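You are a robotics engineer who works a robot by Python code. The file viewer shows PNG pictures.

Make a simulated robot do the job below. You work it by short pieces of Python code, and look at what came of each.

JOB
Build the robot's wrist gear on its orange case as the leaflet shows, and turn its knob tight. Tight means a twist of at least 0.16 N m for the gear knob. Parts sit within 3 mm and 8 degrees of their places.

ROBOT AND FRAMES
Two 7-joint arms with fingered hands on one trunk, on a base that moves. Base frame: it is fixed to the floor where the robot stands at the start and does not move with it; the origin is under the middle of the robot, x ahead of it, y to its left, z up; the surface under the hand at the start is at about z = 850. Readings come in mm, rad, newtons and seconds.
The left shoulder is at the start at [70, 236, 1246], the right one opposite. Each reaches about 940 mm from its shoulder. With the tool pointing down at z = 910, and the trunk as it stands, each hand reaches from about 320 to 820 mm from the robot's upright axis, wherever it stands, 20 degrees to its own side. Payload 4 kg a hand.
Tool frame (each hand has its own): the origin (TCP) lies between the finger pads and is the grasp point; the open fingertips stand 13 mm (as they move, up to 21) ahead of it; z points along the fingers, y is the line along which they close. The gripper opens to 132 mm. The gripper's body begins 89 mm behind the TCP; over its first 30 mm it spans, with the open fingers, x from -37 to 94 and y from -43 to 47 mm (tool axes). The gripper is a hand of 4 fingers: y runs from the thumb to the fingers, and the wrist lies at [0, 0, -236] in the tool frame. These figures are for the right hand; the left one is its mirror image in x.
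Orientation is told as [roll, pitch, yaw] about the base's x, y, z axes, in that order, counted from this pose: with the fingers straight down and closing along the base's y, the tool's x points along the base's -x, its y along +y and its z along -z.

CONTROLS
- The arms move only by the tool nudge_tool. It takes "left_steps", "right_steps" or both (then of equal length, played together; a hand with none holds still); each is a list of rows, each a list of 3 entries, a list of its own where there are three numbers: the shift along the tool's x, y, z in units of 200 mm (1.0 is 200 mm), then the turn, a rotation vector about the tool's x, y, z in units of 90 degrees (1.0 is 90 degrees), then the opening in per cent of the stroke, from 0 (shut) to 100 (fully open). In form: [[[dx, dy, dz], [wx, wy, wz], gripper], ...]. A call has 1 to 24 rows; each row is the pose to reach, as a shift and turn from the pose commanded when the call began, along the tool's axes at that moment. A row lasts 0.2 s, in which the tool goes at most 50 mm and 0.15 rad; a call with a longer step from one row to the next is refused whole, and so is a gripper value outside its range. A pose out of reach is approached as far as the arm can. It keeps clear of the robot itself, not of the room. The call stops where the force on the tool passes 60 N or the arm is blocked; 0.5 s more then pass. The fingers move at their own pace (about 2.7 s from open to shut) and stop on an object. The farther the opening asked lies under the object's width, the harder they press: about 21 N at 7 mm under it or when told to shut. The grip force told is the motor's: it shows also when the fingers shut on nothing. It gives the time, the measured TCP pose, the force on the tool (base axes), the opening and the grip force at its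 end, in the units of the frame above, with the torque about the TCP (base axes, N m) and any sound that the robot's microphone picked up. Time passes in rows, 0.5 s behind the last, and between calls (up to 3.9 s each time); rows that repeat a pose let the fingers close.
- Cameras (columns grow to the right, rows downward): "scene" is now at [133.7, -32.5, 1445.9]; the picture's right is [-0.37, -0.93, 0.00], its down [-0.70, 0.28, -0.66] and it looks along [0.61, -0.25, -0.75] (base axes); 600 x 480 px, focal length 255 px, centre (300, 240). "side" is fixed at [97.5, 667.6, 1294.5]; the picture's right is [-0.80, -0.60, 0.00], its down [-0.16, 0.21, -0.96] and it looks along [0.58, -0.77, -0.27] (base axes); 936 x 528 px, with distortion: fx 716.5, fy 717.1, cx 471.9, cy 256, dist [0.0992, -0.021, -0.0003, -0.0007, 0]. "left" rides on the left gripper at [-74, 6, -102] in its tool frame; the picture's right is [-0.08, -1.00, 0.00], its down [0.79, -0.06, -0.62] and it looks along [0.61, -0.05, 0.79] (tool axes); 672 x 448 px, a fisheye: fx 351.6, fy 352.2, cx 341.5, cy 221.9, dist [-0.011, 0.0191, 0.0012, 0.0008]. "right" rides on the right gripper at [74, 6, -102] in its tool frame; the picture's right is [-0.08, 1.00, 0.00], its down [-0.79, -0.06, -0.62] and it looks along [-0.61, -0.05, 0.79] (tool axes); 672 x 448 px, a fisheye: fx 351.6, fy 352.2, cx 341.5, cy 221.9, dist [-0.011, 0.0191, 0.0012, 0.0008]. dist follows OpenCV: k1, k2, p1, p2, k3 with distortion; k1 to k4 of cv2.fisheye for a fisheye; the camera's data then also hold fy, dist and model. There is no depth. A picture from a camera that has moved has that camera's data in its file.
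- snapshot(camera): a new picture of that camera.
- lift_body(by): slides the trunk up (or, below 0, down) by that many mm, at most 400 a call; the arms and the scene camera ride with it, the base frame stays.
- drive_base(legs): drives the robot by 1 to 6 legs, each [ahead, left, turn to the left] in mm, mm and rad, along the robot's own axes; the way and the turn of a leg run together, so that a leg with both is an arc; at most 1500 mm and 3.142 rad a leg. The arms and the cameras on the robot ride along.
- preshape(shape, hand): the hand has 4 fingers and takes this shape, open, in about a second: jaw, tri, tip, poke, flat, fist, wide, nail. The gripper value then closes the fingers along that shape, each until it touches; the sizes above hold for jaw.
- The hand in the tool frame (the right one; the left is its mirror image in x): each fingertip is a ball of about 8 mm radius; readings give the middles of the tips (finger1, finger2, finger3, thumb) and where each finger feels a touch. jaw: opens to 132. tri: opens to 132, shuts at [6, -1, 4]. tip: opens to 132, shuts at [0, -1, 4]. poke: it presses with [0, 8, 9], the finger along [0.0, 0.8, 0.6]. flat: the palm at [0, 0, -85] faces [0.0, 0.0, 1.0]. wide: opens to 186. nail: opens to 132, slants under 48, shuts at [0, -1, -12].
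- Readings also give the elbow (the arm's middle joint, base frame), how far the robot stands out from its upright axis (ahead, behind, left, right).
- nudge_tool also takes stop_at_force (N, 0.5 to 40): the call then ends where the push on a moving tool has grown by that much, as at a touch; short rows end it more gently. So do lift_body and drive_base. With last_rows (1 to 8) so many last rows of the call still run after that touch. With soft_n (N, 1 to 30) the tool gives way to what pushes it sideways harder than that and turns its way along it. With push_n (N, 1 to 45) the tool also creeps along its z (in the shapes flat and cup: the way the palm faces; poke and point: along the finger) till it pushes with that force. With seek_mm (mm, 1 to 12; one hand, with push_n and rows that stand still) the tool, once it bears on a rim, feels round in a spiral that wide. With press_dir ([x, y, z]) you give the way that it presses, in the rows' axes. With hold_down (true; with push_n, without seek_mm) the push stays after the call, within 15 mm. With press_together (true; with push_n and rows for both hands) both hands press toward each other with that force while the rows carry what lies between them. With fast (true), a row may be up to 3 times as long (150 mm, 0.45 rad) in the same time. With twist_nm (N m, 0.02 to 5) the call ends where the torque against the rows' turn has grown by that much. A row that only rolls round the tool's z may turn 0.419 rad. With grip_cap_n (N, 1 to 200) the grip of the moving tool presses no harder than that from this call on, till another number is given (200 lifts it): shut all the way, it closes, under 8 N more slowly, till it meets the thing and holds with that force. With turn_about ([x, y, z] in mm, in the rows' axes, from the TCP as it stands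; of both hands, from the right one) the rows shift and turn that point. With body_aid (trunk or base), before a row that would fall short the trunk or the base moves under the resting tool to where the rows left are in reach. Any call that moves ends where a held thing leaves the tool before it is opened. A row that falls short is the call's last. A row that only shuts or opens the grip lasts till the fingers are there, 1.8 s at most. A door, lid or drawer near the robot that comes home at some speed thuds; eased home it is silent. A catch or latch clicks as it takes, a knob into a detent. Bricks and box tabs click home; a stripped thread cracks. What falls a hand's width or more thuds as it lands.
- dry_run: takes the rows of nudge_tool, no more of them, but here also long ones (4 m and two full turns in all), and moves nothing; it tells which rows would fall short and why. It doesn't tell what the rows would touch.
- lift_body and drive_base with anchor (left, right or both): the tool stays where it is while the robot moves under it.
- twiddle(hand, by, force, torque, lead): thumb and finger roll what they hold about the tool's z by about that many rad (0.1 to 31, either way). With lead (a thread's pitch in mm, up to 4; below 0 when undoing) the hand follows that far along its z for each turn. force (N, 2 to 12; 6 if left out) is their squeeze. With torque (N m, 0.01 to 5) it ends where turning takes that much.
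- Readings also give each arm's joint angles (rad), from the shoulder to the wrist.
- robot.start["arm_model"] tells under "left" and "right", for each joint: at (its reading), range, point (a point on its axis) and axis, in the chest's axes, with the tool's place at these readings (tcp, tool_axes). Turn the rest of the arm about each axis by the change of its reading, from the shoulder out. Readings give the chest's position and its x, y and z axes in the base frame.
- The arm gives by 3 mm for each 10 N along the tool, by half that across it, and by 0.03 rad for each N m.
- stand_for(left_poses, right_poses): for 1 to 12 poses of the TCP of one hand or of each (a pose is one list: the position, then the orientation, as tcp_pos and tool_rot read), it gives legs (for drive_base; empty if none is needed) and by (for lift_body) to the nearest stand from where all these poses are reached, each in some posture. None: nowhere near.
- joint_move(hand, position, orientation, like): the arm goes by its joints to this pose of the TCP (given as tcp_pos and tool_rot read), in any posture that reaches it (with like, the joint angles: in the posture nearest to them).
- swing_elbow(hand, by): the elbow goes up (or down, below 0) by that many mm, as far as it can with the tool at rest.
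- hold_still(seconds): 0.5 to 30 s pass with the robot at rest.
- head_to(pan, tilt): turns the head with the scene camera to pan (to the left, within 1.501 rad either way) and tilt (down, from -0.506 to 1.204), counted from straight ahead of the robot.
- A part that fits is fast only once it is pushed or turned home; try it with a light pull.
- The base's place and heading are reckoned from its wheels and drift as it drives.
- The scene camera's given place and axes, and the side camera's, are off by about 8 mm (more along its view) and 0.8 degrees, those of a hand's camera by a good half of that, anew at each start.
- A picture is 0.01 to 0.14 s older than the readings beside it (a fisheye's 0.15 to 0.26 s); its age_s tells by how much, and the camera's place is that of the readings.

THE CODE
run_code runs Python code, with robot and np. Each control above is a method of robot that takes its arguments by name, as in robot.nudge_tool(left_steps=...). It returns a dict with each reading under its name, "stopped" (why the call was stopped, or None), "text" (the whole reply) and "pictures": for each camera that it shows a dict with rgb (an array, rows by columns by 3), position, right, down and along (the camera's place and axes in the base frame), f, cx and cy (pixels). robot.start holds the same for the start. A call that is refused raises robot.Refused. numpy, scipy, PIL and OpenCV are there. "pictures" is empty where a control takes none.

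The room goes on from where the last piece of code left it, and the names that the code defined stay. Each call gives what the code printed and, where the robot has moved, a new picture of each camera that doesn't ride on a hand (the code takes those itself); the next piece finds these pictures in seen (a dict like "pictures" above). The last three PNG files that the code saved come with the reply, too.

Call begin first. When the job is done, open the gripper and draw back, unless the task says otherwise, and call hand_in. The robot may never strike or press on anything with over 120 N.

Request:
begin()

```text
The code runs in /workdir/runs/start0.
clock: 0.0
left_tcp_pos: [408.2, 49.4, 1168.6]
left_tool_rot: [0.001, 0.002, 0.001]
left_contact_force: [-1.3, -0.3, -0.9]
left_moment: [0.01, 0.02, 0.03]
left_width: 131.8
left_gripper_force: 0.0
left_shape: jaw
left_fingertips: [[-23.1, 74.0, 5.0], [-0.2, 73.8, 4.7], [23.0, 73.5, 5.0], [0.1, -76.1, 3.2]]
left_joint angles: [2.307, 0.37, -1.662, 1.974, -1.459, 0.698, -1.531]
left_elbow: [316.2, 331.2, 1469.2]
right_tcp_pos: [484.6, -448.1, 1142.7]
right_tool_rot: [0.002, -0.001, 0.0]
right_contact_force: [1.1, -0.4, -0.3]
right_moment: [0.0, -0.07, 0.0]
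right_width: 131.9
right_gripper_force: 0.0
right_shape: jaw
right_fingertips: [[22.0, 74.3, 4.8], [-0.2, 74.3, 4.8], [-23.2, 73.3, 5.7], [0.0, -74.7, 4.3]]
right_joint angles: [2.435, -0.18, 2.054, 1.742, 1.124, 0.782, 1.611]
right_elbow: [304.3, -204.7, 1501.3]
trunk travel left (down, up): [-725.0, 215.0]
robot x, y, heading: [1.7, 1.1, 0.001]
stands out: [530.0, 288.0, 392.0, 534.0]
chest position: [3.6, -0.7, 1245.6]
chest axes: [[1.0, 0.0, -0.0033], [0.0, 1.0, 0.0005], [0.0033, -0.0005, 1.0]]
head pan, tilt: [-0.382, 0.852]
at 0 s; pictures: scene, side
```

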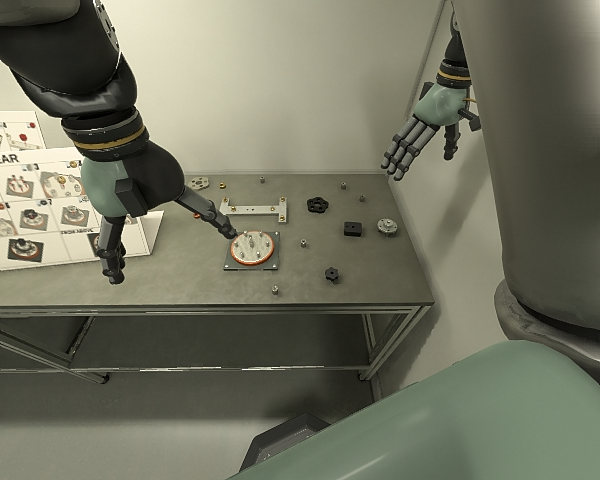

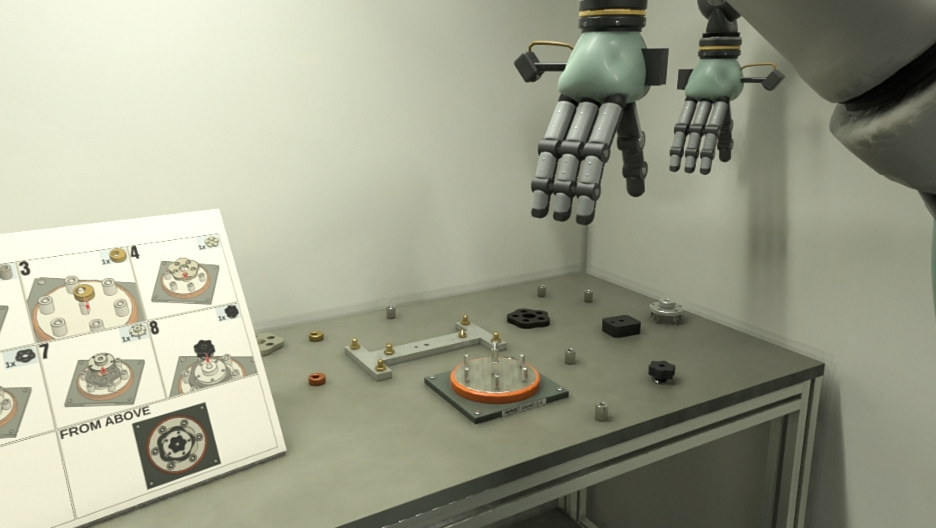

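```python
from PIL import Image
import cv2, json
def save(img,name,scale=1):
    im=Image.fromarray(img)
    if scale!=1: im=im.resize((int(im.width*scale),int(im.height*scale)),Image.LANCZOS)
    im.save(name)
for k,v in robot.start.items():
    if k not in('pictures','text'): print(k, v)
for c in ['left','right']:
    r=robot.snapshot(camera=c)
    p=r['pictures'][c]
    print({k:v for k,v in p.items() if k!='rgb'})
    save(p['rgb'],c+'.png',1.5)
print(r['text'])
```

```text
stopped None
clock 0.0
left_tcp_pos [408.2, 49.4, 1168.6]
left_tool_rot [0.001, 0.002, 0.001]
left_contact_force [-1.3, -0.3, -0.9]
left_moment [0.01, 0.02, 0.03]
left_width 131.8
left_gripper_force 0.0
left_shape jaw
left_fingertips [[-23.1, 74.0, 5.0], [-0.2, 73.8, 4.7], [23.0, 73.5, 5.0], [0.1, -76.1, 3.2]]
left_joint angles [2.307, 0.37, -1.662, 1.974, -1.459, 0.698, -1.531]
left_elbow [316.2, 331.2, 1469.2]
right_tcp_pos [484.6, -448.1, 1142.7]
right_tool_rot [0.002, -0.001, 0.0]
right_contact_force [1.1, -0.4, -0.3]
right_moment [0.0, -0.07, 0.0]
right_width 131.9
right_gripper_force 0.0
right_shape jaw
right_fingertips [[22.0, 74.3, 4.8], [-0.2, 74.3, 4.8], [-23.2, 73.3, 5.7], [0.0, -74.7, 4.3]]
right_joint angles [2.435, -0.18, 2.054, 1.742, 1.124, 0.782, 1.611]
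right_elbow [304.3, -204.7, 1501.3]
trunk travel left (down, up) [-725.0, 215.0]
robot x, y, heading [1.7, 1.1, 0.001]
stands out [530.0, 288.0, 392.0, 534.0]
chest position [3.6, -0.7, 1245.6]
chest axes [[1.0, 0.0, -0.0033], [0.0, 1.0, 0.0005], [0.0033, -0.0005, 1.0]]
head pan, tilt [-0.382, 0.852]
arm_model {'left': {'at': [2.30715, 0.36984, -1.66225, 1.97309, -1.45997, 0.69831, -1.5303], 'range': [[-1.15192, 2.96706], [-0.40143, 2.56563], [-2.56563, 2.56563], [0.03491, 2.51327], [-1.46608, 1.46608], [-2.00713, 2.00713], [-3.00197, 3.00197]], 'point': [[65.9, 162.9, 0.4], [65.9, 236.2, 0.4], [137.6, 273.9, 65.8], [315.4, 332.7, 224.1], [348.1, 52.7, 220.8], [398.9, 50.7, 161.0], [399.2, 50.7, 106.0]], 'axis': [[0.0, -1.0, 0.0005], [-0.6741, 0.0004, 0.7386], [-0.6887, -0.3619, -0.6283], [0.6469, 0.0847, -0.7578], [-0.7619, 0.0306, -0.647], [0.0401, 0.9992, -0.0001], [-0.0053, 0.0003, 1.0]], 'slides': [False, False, False, False, False, False, False], 'tcp': [400.1, 50.6, -75.4], 'tool_axes': [[-1.0, -0.0004, -0.0053], [-0.0004, 1.0, -0.0003], [0.0053, -0.0003, -1.0]]}, 'right': {'at': [2.43526, -0.17942, 2.0546, 1.74166, 1.12364, 0.78243, 1.61076], 'range': [[-1.15192, 2.96706], [-0.40143, 2.56563], [-2.56563, 2.56563], [0.03491, 2.51327], [-1.46608, 1.46608], [-2.00713, 2.00713], [-3.00197, 3.00197]], 'point': [[65.9, -161.6, 0.6], [65.9, -234.8, 0.6], [132.2, -216.2, 78.8], [301.2, -200.0, 255.7], [419.2, -448.2, 192.6], [474.8, -446.0, 137.3], [475.1, -446.0, 82.3]], 'axis': [[0.0, -1.0, 0.0005], [0.7629, -0.0003, -0.6465], [0.6361, 0.1789, 0.7506], [0.6217, 0.4573, -0.6359], [0.7045, 0.0282, 0.7091], [-0.0398, 0.9992, -0.0002], [0.0058, 0.0, -1.0]], 'slides': [False, False, False, False, False, False, False], 'tcp': [476.1, -446.0, -99.1], 'tool_axes': [[-1.0, 0.0002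, -0.0058], [0.0002, 1.0, 0.0], [0.0058, 0.0, -1.0]]}}
{'position': array([ 479.5,   54.3, 1268.3]), 'right': array([ 7.710e-02, -9.971e-01,  8.000e-04]), 'down': array([-0.7842, -0.0601,  0.6176]), 'along': array([-0.6157, -0.0483, -0.7865]), 'f': 351.6, 'cx': 341.5, 'cy': 221.9, 'fy': 352.2, 'dist': array([-0.011 ,  0.0191,  0.0012,  0.0008]), 'model': 'fisheye', 'age_s': 0.236}
{'position': array([ 411. , -441.9, 1244.2]), 'right': array([ 7.75e-02,  9.97e-01, -1.00e-04]), 'down': array([ 0.7862, -0.0611,  0.615 ]), 'along': array([ 0.6131, -0.0477, -0.7885]), 'f': 351.6, 'cx': 341.5, 'cy': 221.9, 'fy': 352.2, 'dist': array([-0.011 ,  0.0191,  0.0012,  0.0008]), 'model': 'fisheye', 'age_s': 0.221}
taken
at 0 s; pictures: left.png, right.png
```

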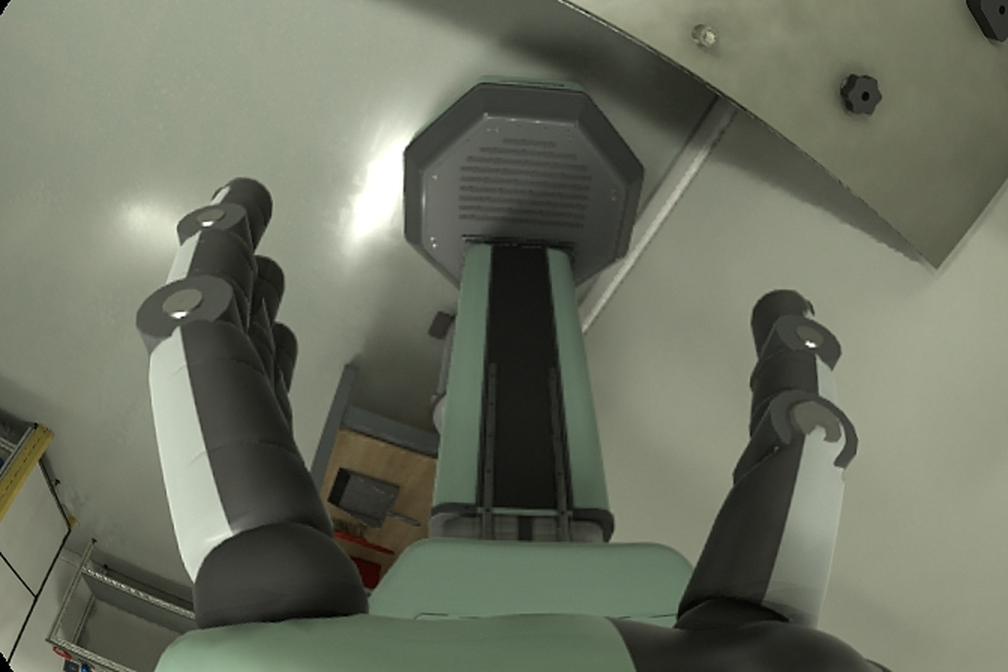

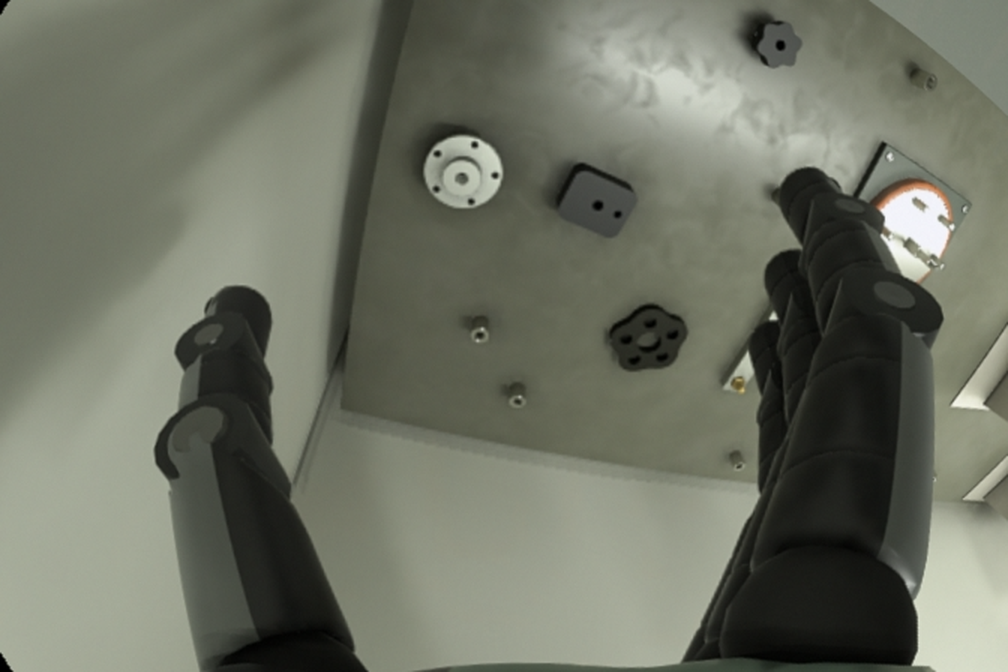

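```python
s=robot.start['pictures']['side']['rgb']
save(s[190:528,0:320],'a.png',3.5)
save(s[270:450,240:720],'b.png',3)
r=robot.head_to(pan=0.4,tilt=0.6)
print(r['text'])
```

```text
clock: 1.5
left_tcp_pos: [408.3, 49.4, 1168.8]
left_tool_rot: [0.003, 0.002, 0.001]
left_contact_force: [0.9, -0.1, 0.1]
left_moment: [0.03, 0.0, 0.0]
left_width: 131.8
left_gripper_force: 0.1
left_shape: jaw
left_fingertips: [[-23.1, 74.0, 5.0], [-0.2, 73.8, 4.7], [23.0, 73.5, 5.0], [0.1, -76.1, 3.2]]
left_joint angles: [2.307, 0.37, -1.663, 1.972, -1.461, 0.7, -1.532]
left_elbow: [316.2, 331.2, 1469.2]
right_tcp_pos: [484.6, -447.9, 1142.7]
right_tool_rot: [0.002, 0.001, 0.0]
right_contact_force: [0.5, -0.4, 0.2]
right_moment: [0.02, -0.01, 0.01]
right_width: 131.9
right_gripper_force: 0.0
right_shape: jaw
right_fingertips: [[22.0, 74.3, 4.8], [-0.2, 74.3, 4.8], [-23.2, 73.3, 5.7], [0.0, -74.7, 4.3]]
right_joint angles: [2.435, -0.18, 2.054, 1.742, 1.124, 0.784, 1.613]
right_elbow: [304.3, -204.7, 1501.3]
trunk travel left (down, up): [-725.0, 215.0]
robot x, y, heading: [1.7, 1.1, 0.001]
stands out: [530.0, 288.0, 392.0, 534.0]
chest position: [3.6, -0.7, 1245.6]
chest axes: [[1.0, 0.0, -0.0033], [0.0, 1.0, 0.0005], [0.0033, -0.0005, 1.0]]
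head pan, tilt: [0.401, 0.6]
at 2 s; pictures: scene, side, a.png, b.png
```

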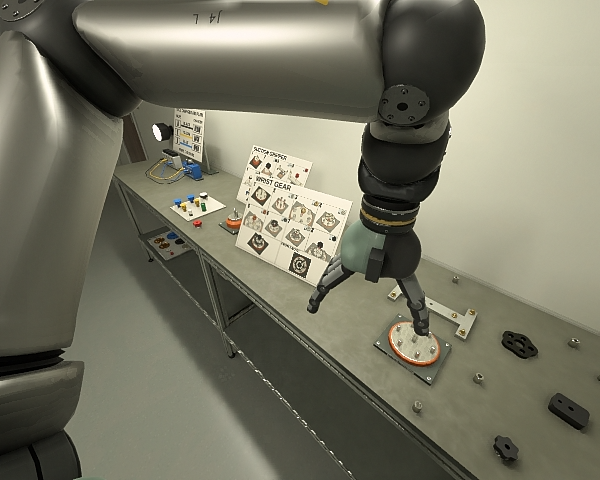

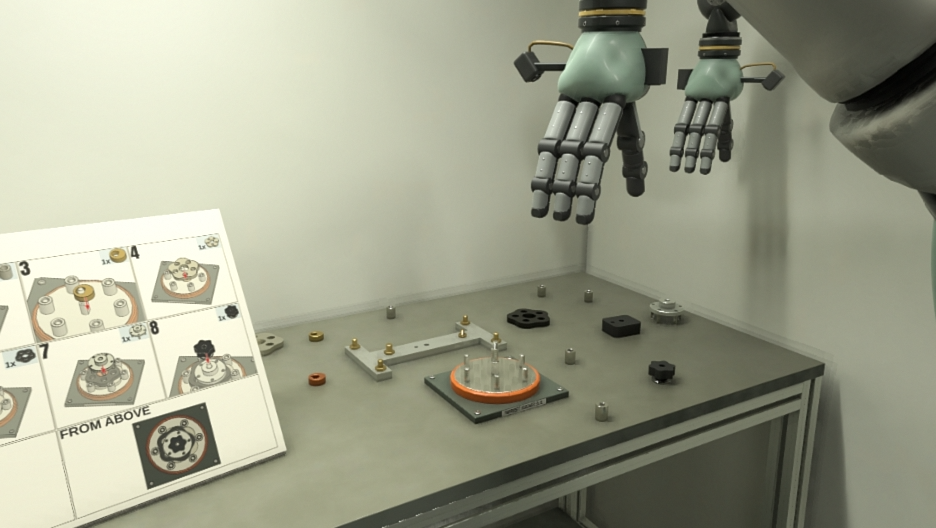

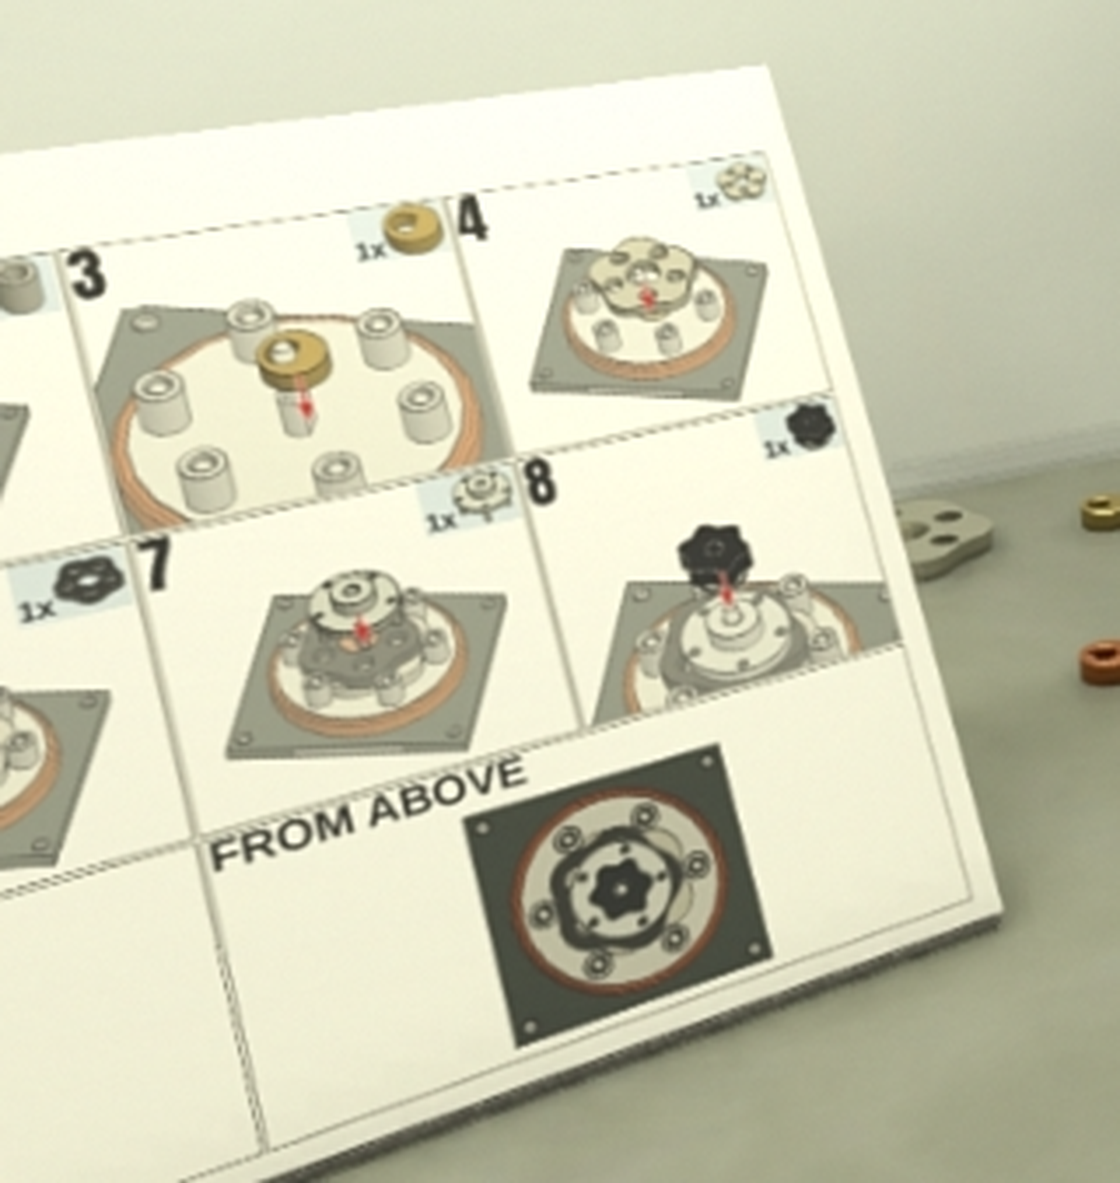

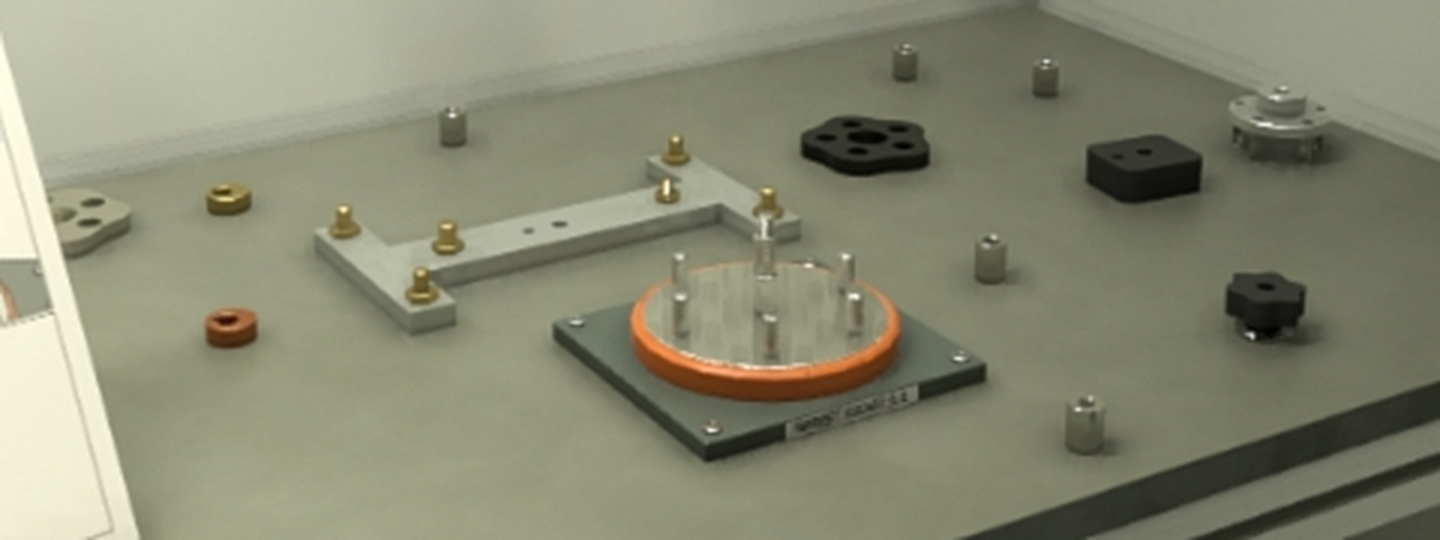

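```python
from scipy.spatial.transform import Rotation as Rot
np.set_printoptions(precision=2,suppress=True,linewidth=160)
R0=np.diag([-1.,1,-1])
def rpy2R(rpy): return Rot.from_euler('xyz',rpy).as_matrix()@R0
def R2rpy(R): return Rot.from_matrix(R@R0.T).as_euler('xyz')
def camR(p): return np.array([p['right'],p['down'],p['along']],float).T
def Kmat(p): return np.array([[p['f'],0,p['cx']],[0,p.get('fy',p['f']),p['cy']],[0,0,1.]])
def rays(p,uv):
    uv=np.array(uv,float).reshape(-1,1,2)
    if p.get('model')=='fisheye': n=cv2.fisheye.undistortPoints(uv,Kmat(p),np.array(p['dist'],float))
    elif p.get('dist') is not None: n=cv2.undistortPoints(uv,Kmat(p),np.array(p['dist'],float))
    else: n=(uv-[p['cx'],p['cy']])/p['f']
    n=n.reshape(-1,2); d=np.c_[n,np.ones(len(n))]@camR(p).T
    return d/np.linalg.norm(d,axis=1)[:,None]
def onz(p,uv,z):
    d=rays(p,uv); o=np.array(p['position'],float)
    return (o+d*((z-o[2])/d[:,2])[:,None]).squeeze()
def proj(p,X):
    X=np.array(X,float).reshape(-1,3); c=(X-np.array(p['position']))@camR(p)
    if p.get('model')=='fisheye':
        r=np.hypot(c[:,0],c[:,1])+1e-12; th=np.arctan2(r,c[:,2]); k=p['dist']
        td=th*(1+k[0]*th**2+k[1]*th**4+k[2]*th**6+k[3]*th**8)
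        return np.c_[p['f']*td*c[:,0]/r+p['cx'],p['fy']*td*c[:,1]/r+p['cy']]
    if p.get('dist') is not None:
        return cv2.projectPoints(c.reshape(-1,1,3),np.zeros(3),np.zeros(3),Kmat(p),np.array(p['dist'],float))[0].reshape(-1,2)
    return c[:,:2]/c[:,2:]*p['f']+[p['cx'],p['cy']]
def tri(obs):
    A=np.zeros((3,3));b=np.zeros(3)
    for p,uv in obs:
        d=rays(p,uv)[0];M=np.eye(3)-np.outer(d,d);A+=M;b+=M@np.array(p['position'])
    return np.linalg.solve(A,b)
sd=robot.start['pictures']['side']; sc=robot.start['pictures']['scene']; sc2=seen['scene']
print({k:v for k,v in sd.items() if k!='rgb'})
for n,a,b in [('case',(495,378),(251,247)),('rollerF',(601,418),(275,292)),('knob',(661,367),(332,273)),('flange',(666,306),(387,225)),('black',(528,316),(318,205)),('tblcorner',(825,365),(434,304)),('tblback',(586,272),(388,175)),('brass',(316,335),(222,185))]:
    print(n,tri([(sd,a),(sc,b)]),onz(sd,a,850),onz(sc,b,850))
for n,a,b in [('leafTR',(219,209),(353,201)),('leafBR',(286,452),(326,290))]:
    print(n,tri([(sd,a),(sc2,b)]))
print(onz(sc2,(236,246),850),onz(sd,(286,452),850))
```

```text
{'position': array([  97.5,  667.6, 1294.5]), 'right': array([-0.8, -0.6,  0. ]), 'down': array([-0.16,  0.21, -0.96]), 'along': array([ 0.58, -0.77, -0.27]), 'f': 716.5, 'cx': 471.9, 'cy': 256.0, 'fy': 717.1, 'dist': array([ 0.1 , -0.02, -0.  , -0.  ,  0.  ]), 'model': 'radial', 'age_s': 0.032}
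case [625.47 -77.68 867.23] [ 641.92 -104.78  850.  ] [644.17 -78.66 850.  ]
rollerF [471.87 -98.42 846.47] [467.51 -91.64 850.  ] [471.16 -97.93 850.  ]
knob [ 460.36 -258.93  862.75] [ 469.79 -285.47  850.  ] [ 468.65 -263.92  850.  ]
flange [ 554.13 -500.02  867.64] [ 570.38 -545.96  850.  ] [ 569.24 -514.77  850.  ]
black [ 741.91 -346.19  850.58] [ 742.35 -347.2   850.  ] [ 742.85 -346.54  850.  ]
tblcorner [ 290.66 -471.12  837.96] [ 285.56 -441.08  850.  ] [ 287.56 -462.43  850.  ]
tblback [ 816.45 -695.28  835.39] [ 790.41 -648.76  850.  ] [ 802.79 -680.38  850.  ]
brass [968.42 -54.93 856.4 ] [973.06 -61.26 850.  ] [983.9  -54.56 850.  ]
leafTR [ 866.75  165.65 1116.87]
leafBR [734.17 194.2  845.62]
[828.52 616.26 850.  ] [722.03 200.62 850.  ]
at 2 s; pictures: none, as the robot has not moved
```

```python
S=dict(r)  # last full reading
S=robot.hold_still(seconds=0.5)
G={'left':100,'right':100}
def upd(r):
    global S
    if 'left_tcp_pos' in r: S=r
    return r
def pose(h): return np.array(S[h+'_tcp_pos'],float), rpy2R(S[h+'_tool_rot'])
def brief(h,r=None):
    r=r or S
    print(h,'t',r['clock'],'pos',r[h+'_tcp_pos'],'rot',r[h+'_tool_rot'],'F',r[h+'_contact_force'],'M',r[h+'_moment'],'w',r[h+'_width'],'gf',r[h+'_gripper_force'],'stop',r['stopped'])
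    ex=[l for l in r['text'].split('\n') if not l.startswith(('clock','left_','right_','trunk tr','robot x','stands','chest','head pan')) or 'touch' in l]
    if ex: print('   ',ex)
def mkrows(h,p,R,grip=None,step=40,astep=0.13,n=None):
    p0,Rc=pose(h)
    if R is None: R=Rc
    if p is None: p=p0
    d=Rc.T@(np.array(p,float)-p0); w=Rot.from_matrix(Rc.T@R).as_rotvec()
    if n is None: n=max(1,int(np.ceil(np.linalg.norm(d)/step)),int(np.ceil(np.linalg.norm(w)/astep)))
    g=G[h] if grip is None else grip
    return [[(d*(i+1)/n/200).tolist(),(w*(i+1)/n/(np.pi/2)).tolist(),float(g)] for i in range(n)]
def nudge(h,rows,**kw):
    r=robot.nudge_tool(**{h+'_steps':rows},**kw); G[h]=rows[-1][2]; return upd(r)
def go(h,p=None,R=None,grip=None,step=40,astep=0.13,quiet=False,**kw):
    for it in range(8):
        rows=mkrows(h,p,R,grip,step,astep)
        r=nudge(h,rows[:24],**kw)
        if len(rows)<=24 or r['stopped']: break
    if not quiet: brief(h)
    return r
def dry(h,p,R):
    rows=mkrows(h,p,R); 
    if len(rows)>24: rows=mkrows(h,p,R,n=24)
    r=robot.dry_run(**{h+'_steps':rows}); print(r['text']); return r
def snap(c):
    return robot.snapshot(camera=c)['pictures'][c]
pl=snap('left')
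print(onz(pl,[(484,70),(390,217),(474,70)],0))
print(onz(pl,[(378,2),(623,178),(671,128)],850))
def lookR(h,along,up=(0,0,1)):
    # tool rotation so that the hand camera looks along 'along' with picture-up near 'up'
    sx=1 if h=='left' else -1
    a=np.array([0.61*sx,-0.05,0.79]);dn=np.array([0.79*sx,-0.06,-0.62])
    a/=np.linalg.norm(a);dn-=a*(a@dn);dn/=np.linalg.norm(dn);C=np.array([np.cross(dn,a),dn,a]).T
    A=np.array(along,float);A/=np.linalg.norm(A);D=-np.array(up,float);D-=A*(A@D);D/=np.linalg.norm(D)
    return np.array([np.cross(D,A),D,A]).T@C.T
CAMT={'left':np.array([-74,6,-102.]),'right':np.array([74,6,-102.])}
nrm=np.array([-0.864,0.218,0.454]); cen=np.array([845,390,985.])
Rl=lookR('left',-nrm); pc=cen+nrm*290+np.array([0,0,-20]); pt=pc-Rl@CAMT['left']
print(pt,R2rpy(Rl))
dry('left',pt,Rl)
```

```text
[[ 251.04 -502.36    0.  ]
 [-469.88 -241.85    0.  ]
 [ 243.33 -462.      0.  ]]
[[ 466.41   12.19  850.  ]
 [ 285.85 -451.87  850.  ]
 [ 399.15 -519.36  850.  ]]
[ 705.07  425.39 1042.78] [ 2.75 -1.37 -2.99]
left hand would fall short: row 10, 11, 12, 13, 14 (row 10: joint 3, 7 at its end (1 is at the shoulder); short by 12.0 mm and 0.052 rad; another posture of the arm reaches the last pose; with body_aid the robot looks for a place from which the rows are in reach)
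left fingertips at the last pose, as now bent (base frame): [[721.0, 496.0, 1070.0], [725.0, 496.0, 1048.0], [730.0, 497.0, 1025.0], [690.0, 351.0, 1036.0]]
at 2 s; pictures: scene, side
```

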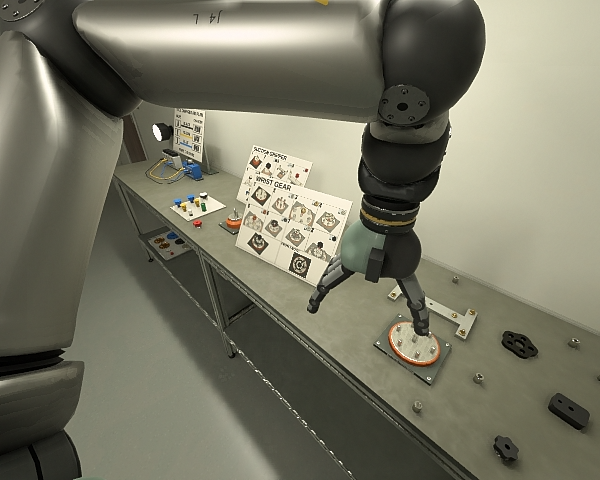

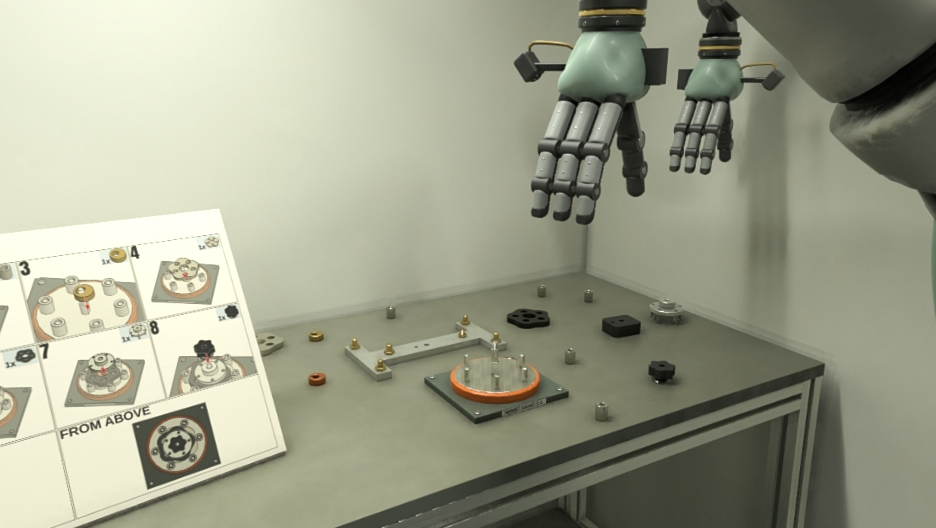

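```python
pt1=pt+nrm*150+np.array([0,0,40])
print(pt1)
r=upd(robot.joint_move(hand='left',position=pt1.tolist(),orientation=R2rpy(Rl).tolist()))
brief('left'); print(S['left_joint angles'],S['left_elbow'])
pl=snap('left'); save(pl['rgb'],'a.png',1.5)
dry('left',pt,Rl)
```

```text
[ 575.47  458.09 1150.88]
Traceback (most recent call last):
  File "code5", line 4, in <module>
    r=upd(robot.joint_move(hand='left',position=pt1.tolist(),orientation=R2rpy(Rl).tolist()))
          ~~~~~~~~~~~~~~~~^^^^^^^^^^^^^^^^^^^^^^^^^^^^^^^^^^^^^^^^^^^^^^^^^^^^^^^^^^^^^^^^^^
Refused: it found no way there; nothing moved
at 2 s; pictures: scene, side
```

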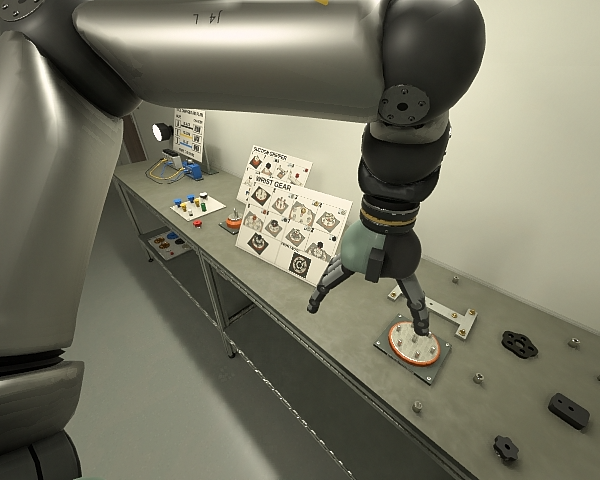

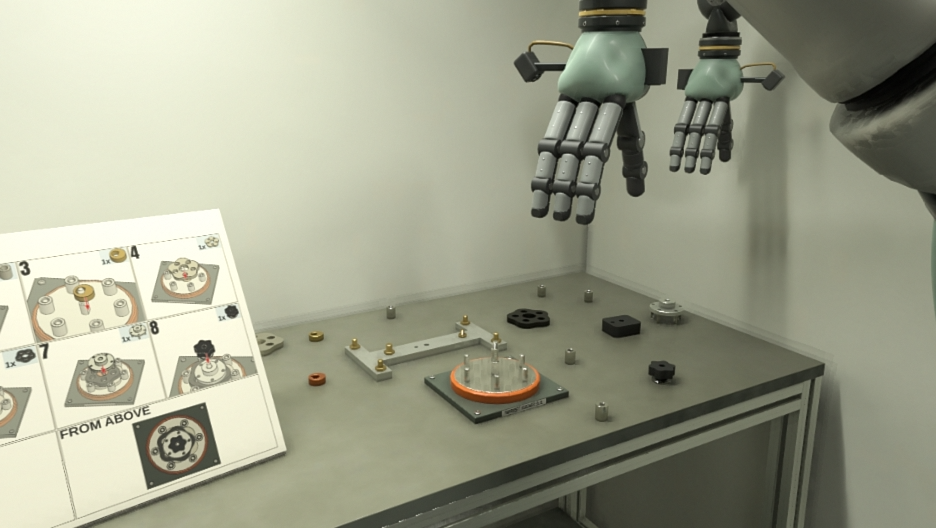

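```python
AM=robot.start['arm_model']
def fk(h,q,full=False):
    m=AM[h]; Rr=np.eye(3); t=np.zeros(3); pts=[]
    for i in range(7):
        a=np.array(m['axis'][i]);a=a/np.linalg.norm(a);p=np.array(m['point'][i])
        pts.append(Rr@p+t)
        Ri=Rot.from_rotvec(a*(q[i]-m['at'][i])).as_matrix()
        t=Rr@(p-Ri@p)+t; Rr=Rr@Ri
    C=np.array(S['chest axes']).T; c=np.array(S['chest position'])
    P=C@(Rr@np.array(m['tcp'])+t)+c; R=C@Rr@np.array(m['tool_axes']).T
    if full: return P,R,np.array([C@x+c for x in pts])
    return P,R
print(fk('left',S['left_joint angles'],True),fk('right',S['right_joint angles']))
side=np.cross([0,0,1],-nrm); side/=np.linalg.norm(side)
upv=np.cross(-nrm,side)
for ang in [-135,-90,-45,0,45,90]:
    a=np.radians(ang); up=np.cos(a)*upv+np.sin(a)*side
    Rl=lookR('left',-nrm,up); pc=cen+nrm*290; pt=pc-Rl@CAMT['left']
    print(ang,pt,R2rpy(Rl),Rl[:,2]); dry('left',pt,Rl)
```

```text
(array([ 403.4 ,   50.31, 1168.89]), array([[-1., -0.,  0.],
       [-0.,  1.,  0.],
       [-0.,  0., -1.]]), array([[  69.5 ,  162.2 , 1245.86],
       [  69.5 ,  235.5 , 1245.9 ],
       [ 141.42,  273.18, 1311.07],
       [ 319.78,  331.94, 1468.76],
       [ 352.86,   51.99, 1465.28],
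       [ 403.45,   50.16, 1405.3 ],
       [ 403.46,   50.21, 1350.3 ]])) (array([ 478.86, -446.65, 1144.74]), array([[-1.,  0.,  0.],
       [ 0.,  1.,  0.],
       [-0.,  0., -1.]]))
-135 [ 701.57  423.37 1057.08] [ 0.69  0.27 -2.84] [ 0.39 -0.55 -0.74]
left hand would fall short: row 11, 12, 13, 14, 15, 16, 17, 18, 19, 20, 21, 22, 23 (row 11: joint 3, 7 at its end (1 is at the shoulder); short by 15.0 mm and 0.087 rad; another posture of the arm reaches the last pose; with body_aid the robot looks for a place from which the rows are in reach)
left fingertips at the last pose, as now bent (base frame): [[686.0, 356.0, 1091.0], [707.0, 363.0, 1097.0], [728.0, 369.0, 1104.0], [697.0, 481.0, 1006.0]]
-90 [ 702.5   422.06 1059.49] [ 1.2  -0.21 -2.45] [ 0.53 -0.77 -0.36]
left hand would fall short: row 10, 11, 12, 13, 14, 15, 16, 17, 18, 19 (row 10: joint 3, 7 at its end (1 is at the shoulder); short by 9.0 mm and 0.052 rad; another posture of the arm reaches the last pose; with body_aid the robot looks for a place from which the rows are in reach)
left fingertips at the last pose, as now bent (base frame): [[715.0, 393.0, 1129.0], [732.0, 407.0, 1124.0], [749.0, 421.0, 1119.0], [674.0, 431.0, 987.0]]
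-45 [ 703.95  422.89 1061.85] [ 1.61 -0.81 -2.29] [ 0.77 -0.64  0.03]
left hand would fall short: row 10, 11, 12, 13, 14, 15, 16 (row 10: joint 3, 7 at its end (1 is at the shoulder); short by 21.0 mm and 0.087 rad; another posture of the arm reaches the last pose; with body_aid the robot looks for a place from which the rows are in reach)
left fingertips at the last pose, as now bent (base frame): [[729.0, 450.0, 1128.0], [739.0, 462.0, 1111.0], [750.0, 474.0, 1095.0], [672.0, 377.0, 1008.0]]
0 [ 705.07  425.39 1062.78] [ 2.75 -1.37 -2.99] [ 0.95 -0.24  0.19]
left hand would fall short: row 10, 11, 12, 13, 14 (row 10: joint 3, 7 at its end (1 is at the shoulder); short by 7.0 mm and 0.035 rad; another posture of the arm reaches the last pose; with body_aid the robot looks for a place from which the rows are in reach)
left fingertips at the last pose, as now bent (base frame): [[721.0, 496.0, 1090.0], [725.0, 496.0, 1068.0], [730.0, 497.0, 1045.0], [690.0, 351.0, 1056.0]]
45 [ 705.2   428.09 1061.74] [-1.62 -0.97  1.81] [0.98 0.2  0.03]
every row is in reach
left fingertips at the last pose, as now bent (base frame): [[695.0, 502.0, 1037.0], [698.0, 489.0, 1018.0], [701.0, 476.0, 999.0], [719.0, 368.0, 1104.0]]
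90 [ 704.27  429.4  1059.34] [-1.18 -0.35  1.9 ] [ 0.83  0.42 -0.36]
every row is in reach
left fingertips at the last pose, as now bent (base frame): [[666.0, 465.0, 1000.0], [673.0, 445.0, 992.0], [680.0, 424.0, 984.0], [742.0, 418.0, 1122.0]]
at 2 s; pictures: scene, side
```

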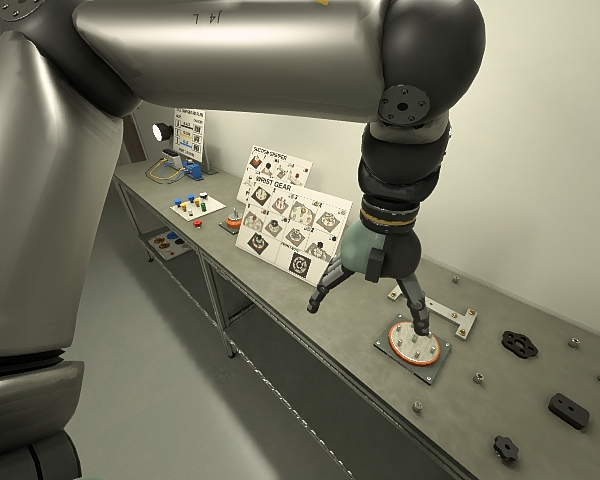

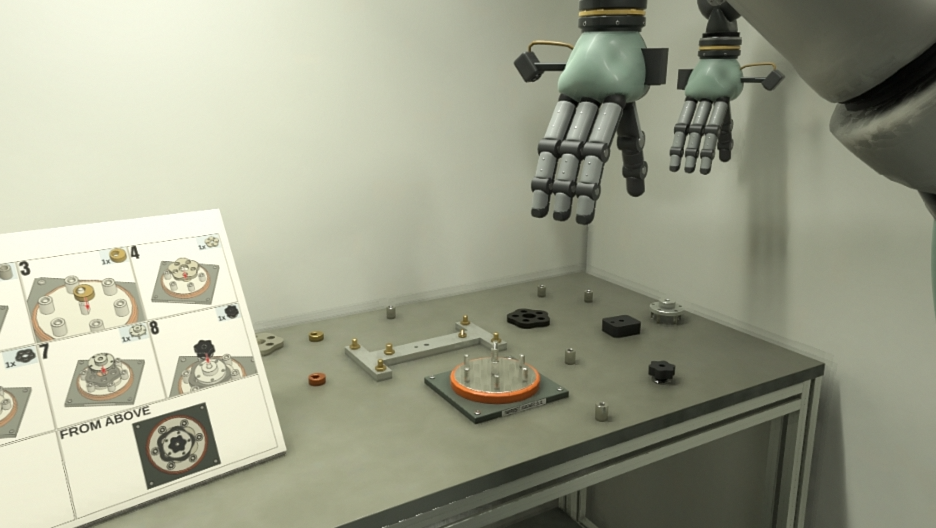

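```python
a=np.radians(45); up=np.cos(a)*upv+np.sin(a)*side
Rl=lookR('left',-nrm,up); pc=cen+nrm*290; pt=pc-Rl@CAMT['left']
go('left',pt+nrm*20,Rl)
def rect(p,org,ex,ey,w,h,s):
    # picture of the plane: org is centre, ex right, ey down, w,h in mm, s px/mm
    xs=(np.arange(int(w*s))+0.5)/s-w/2; ys=(np.arange(int(h*s))+0.5)/s-h/2
    X,Y=np.meshgrid(xs,ys); P=np.array(org)+X[...,None]*np.array(ex)+Y[...,None]*np.array(ey)
    uv=proj(p,P.reshape(-1,3)).reshape(X.shape+(2,)).astype(np.float32)
    return cv2.remap(p['rgb'],uv[...,0],uv[...,1],cv2.INTER_CUBIC)
pl=snap('left'); save(pl['rgb'],'a.png',1.5)
save(rect(pl,cen,-side,-upv,520,380,2.5),'b.png')
```

```text
left t 5.3 pos [684.3, 435.3, 1066.3] rot [-1.614, -0.966, 1.805] F [-0.6, 0.5, 0.0] M [-0.02, 0.01, -0.01] w 131.9 gf 0.1 stop None
    ["left joints allow a turn about the tool's z of: [0.175, -5.934]"]
at 5 s; pictures: scene, side, a.png, b.png
```

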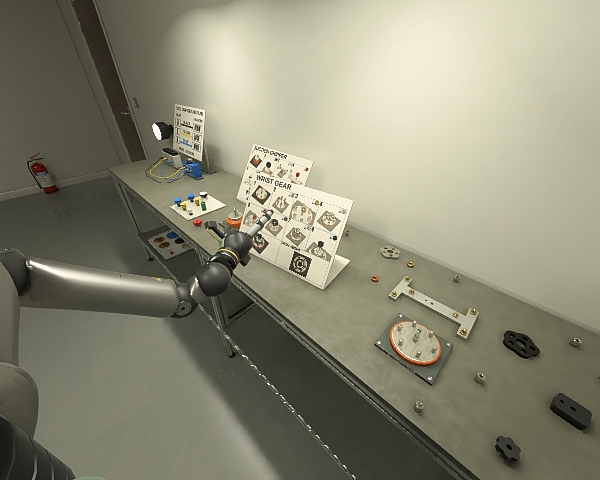

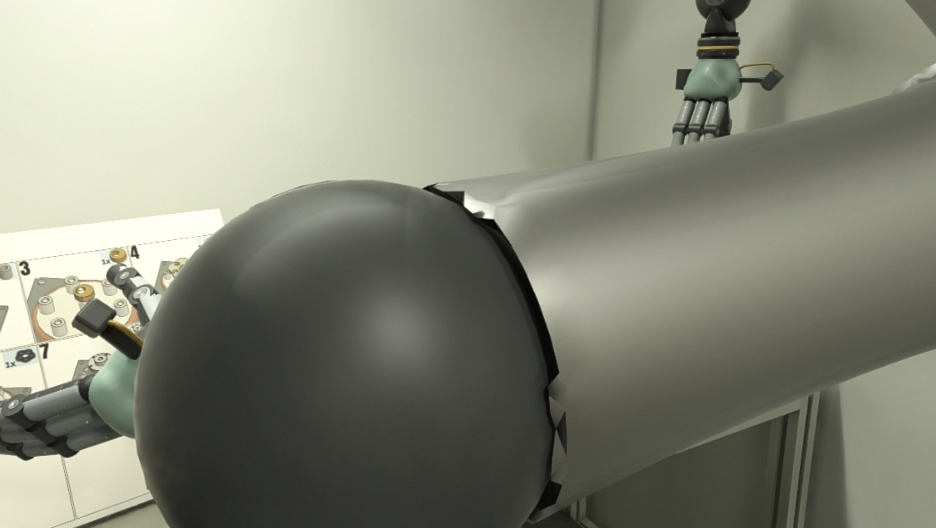

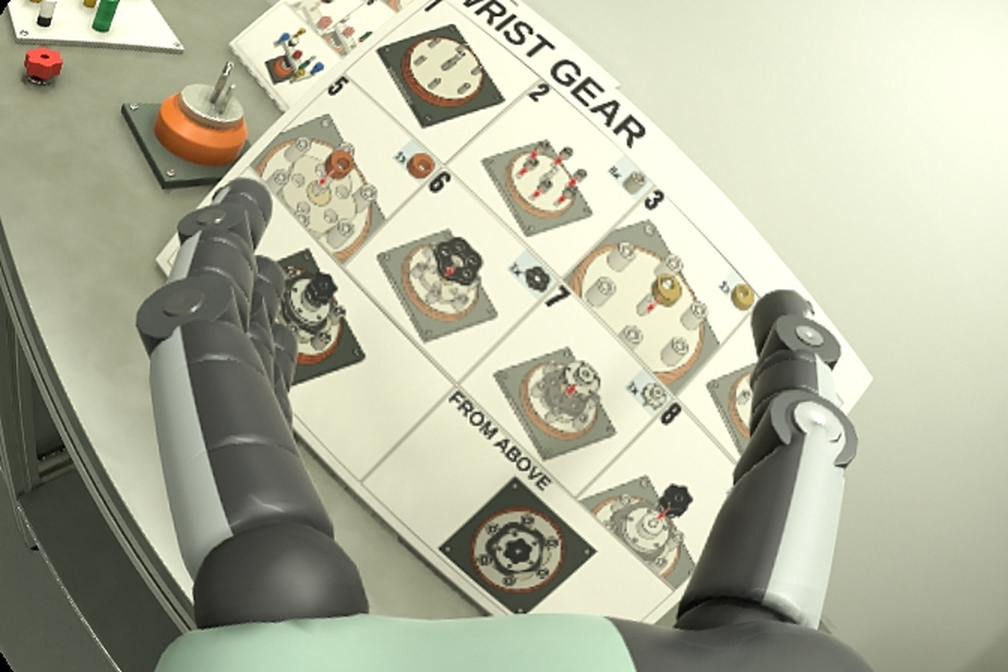

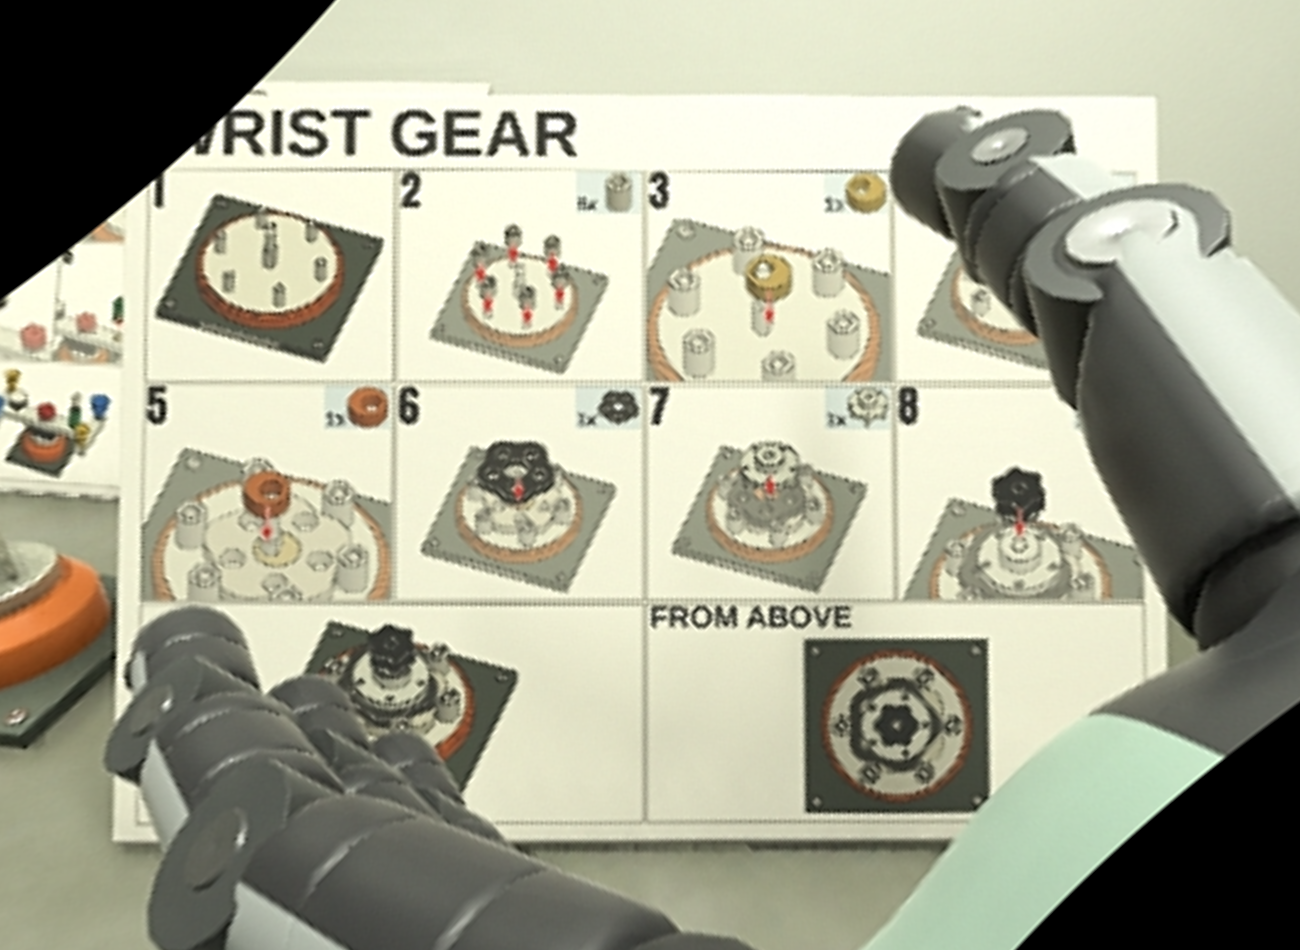

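```python
LEAF=[pl]
def leafview(x,y,d):
    pc=cen-side*x-upv*y+nrm*d; pt=pc-Rl@CAMT['left']
    go('left',pt,Rl); robot.hold_still(seconds=0.5); p=snap('left'); LEAF.append(p); return p
p=leafview(80,20,240)
save(rect(p,cen,-side,-upv,520,380,2.5),'b.png')
print(S['left_elbow'])
```

```text
left t 7.0 pos [722.6, 339.8, 1024.5] rot [-1.615, -0.963, 1.816] F [0.4, 0.2, 0.8] M [0.03, -0.01, -0.02] w 131.9 gf 0.1 stop None
    ["left joints allow a turn about the tool's z of: [0.175, -6.283]"]
[294.7, 495.2, 1180.3]
at 8 s; pictures: scene, side, b.png
```

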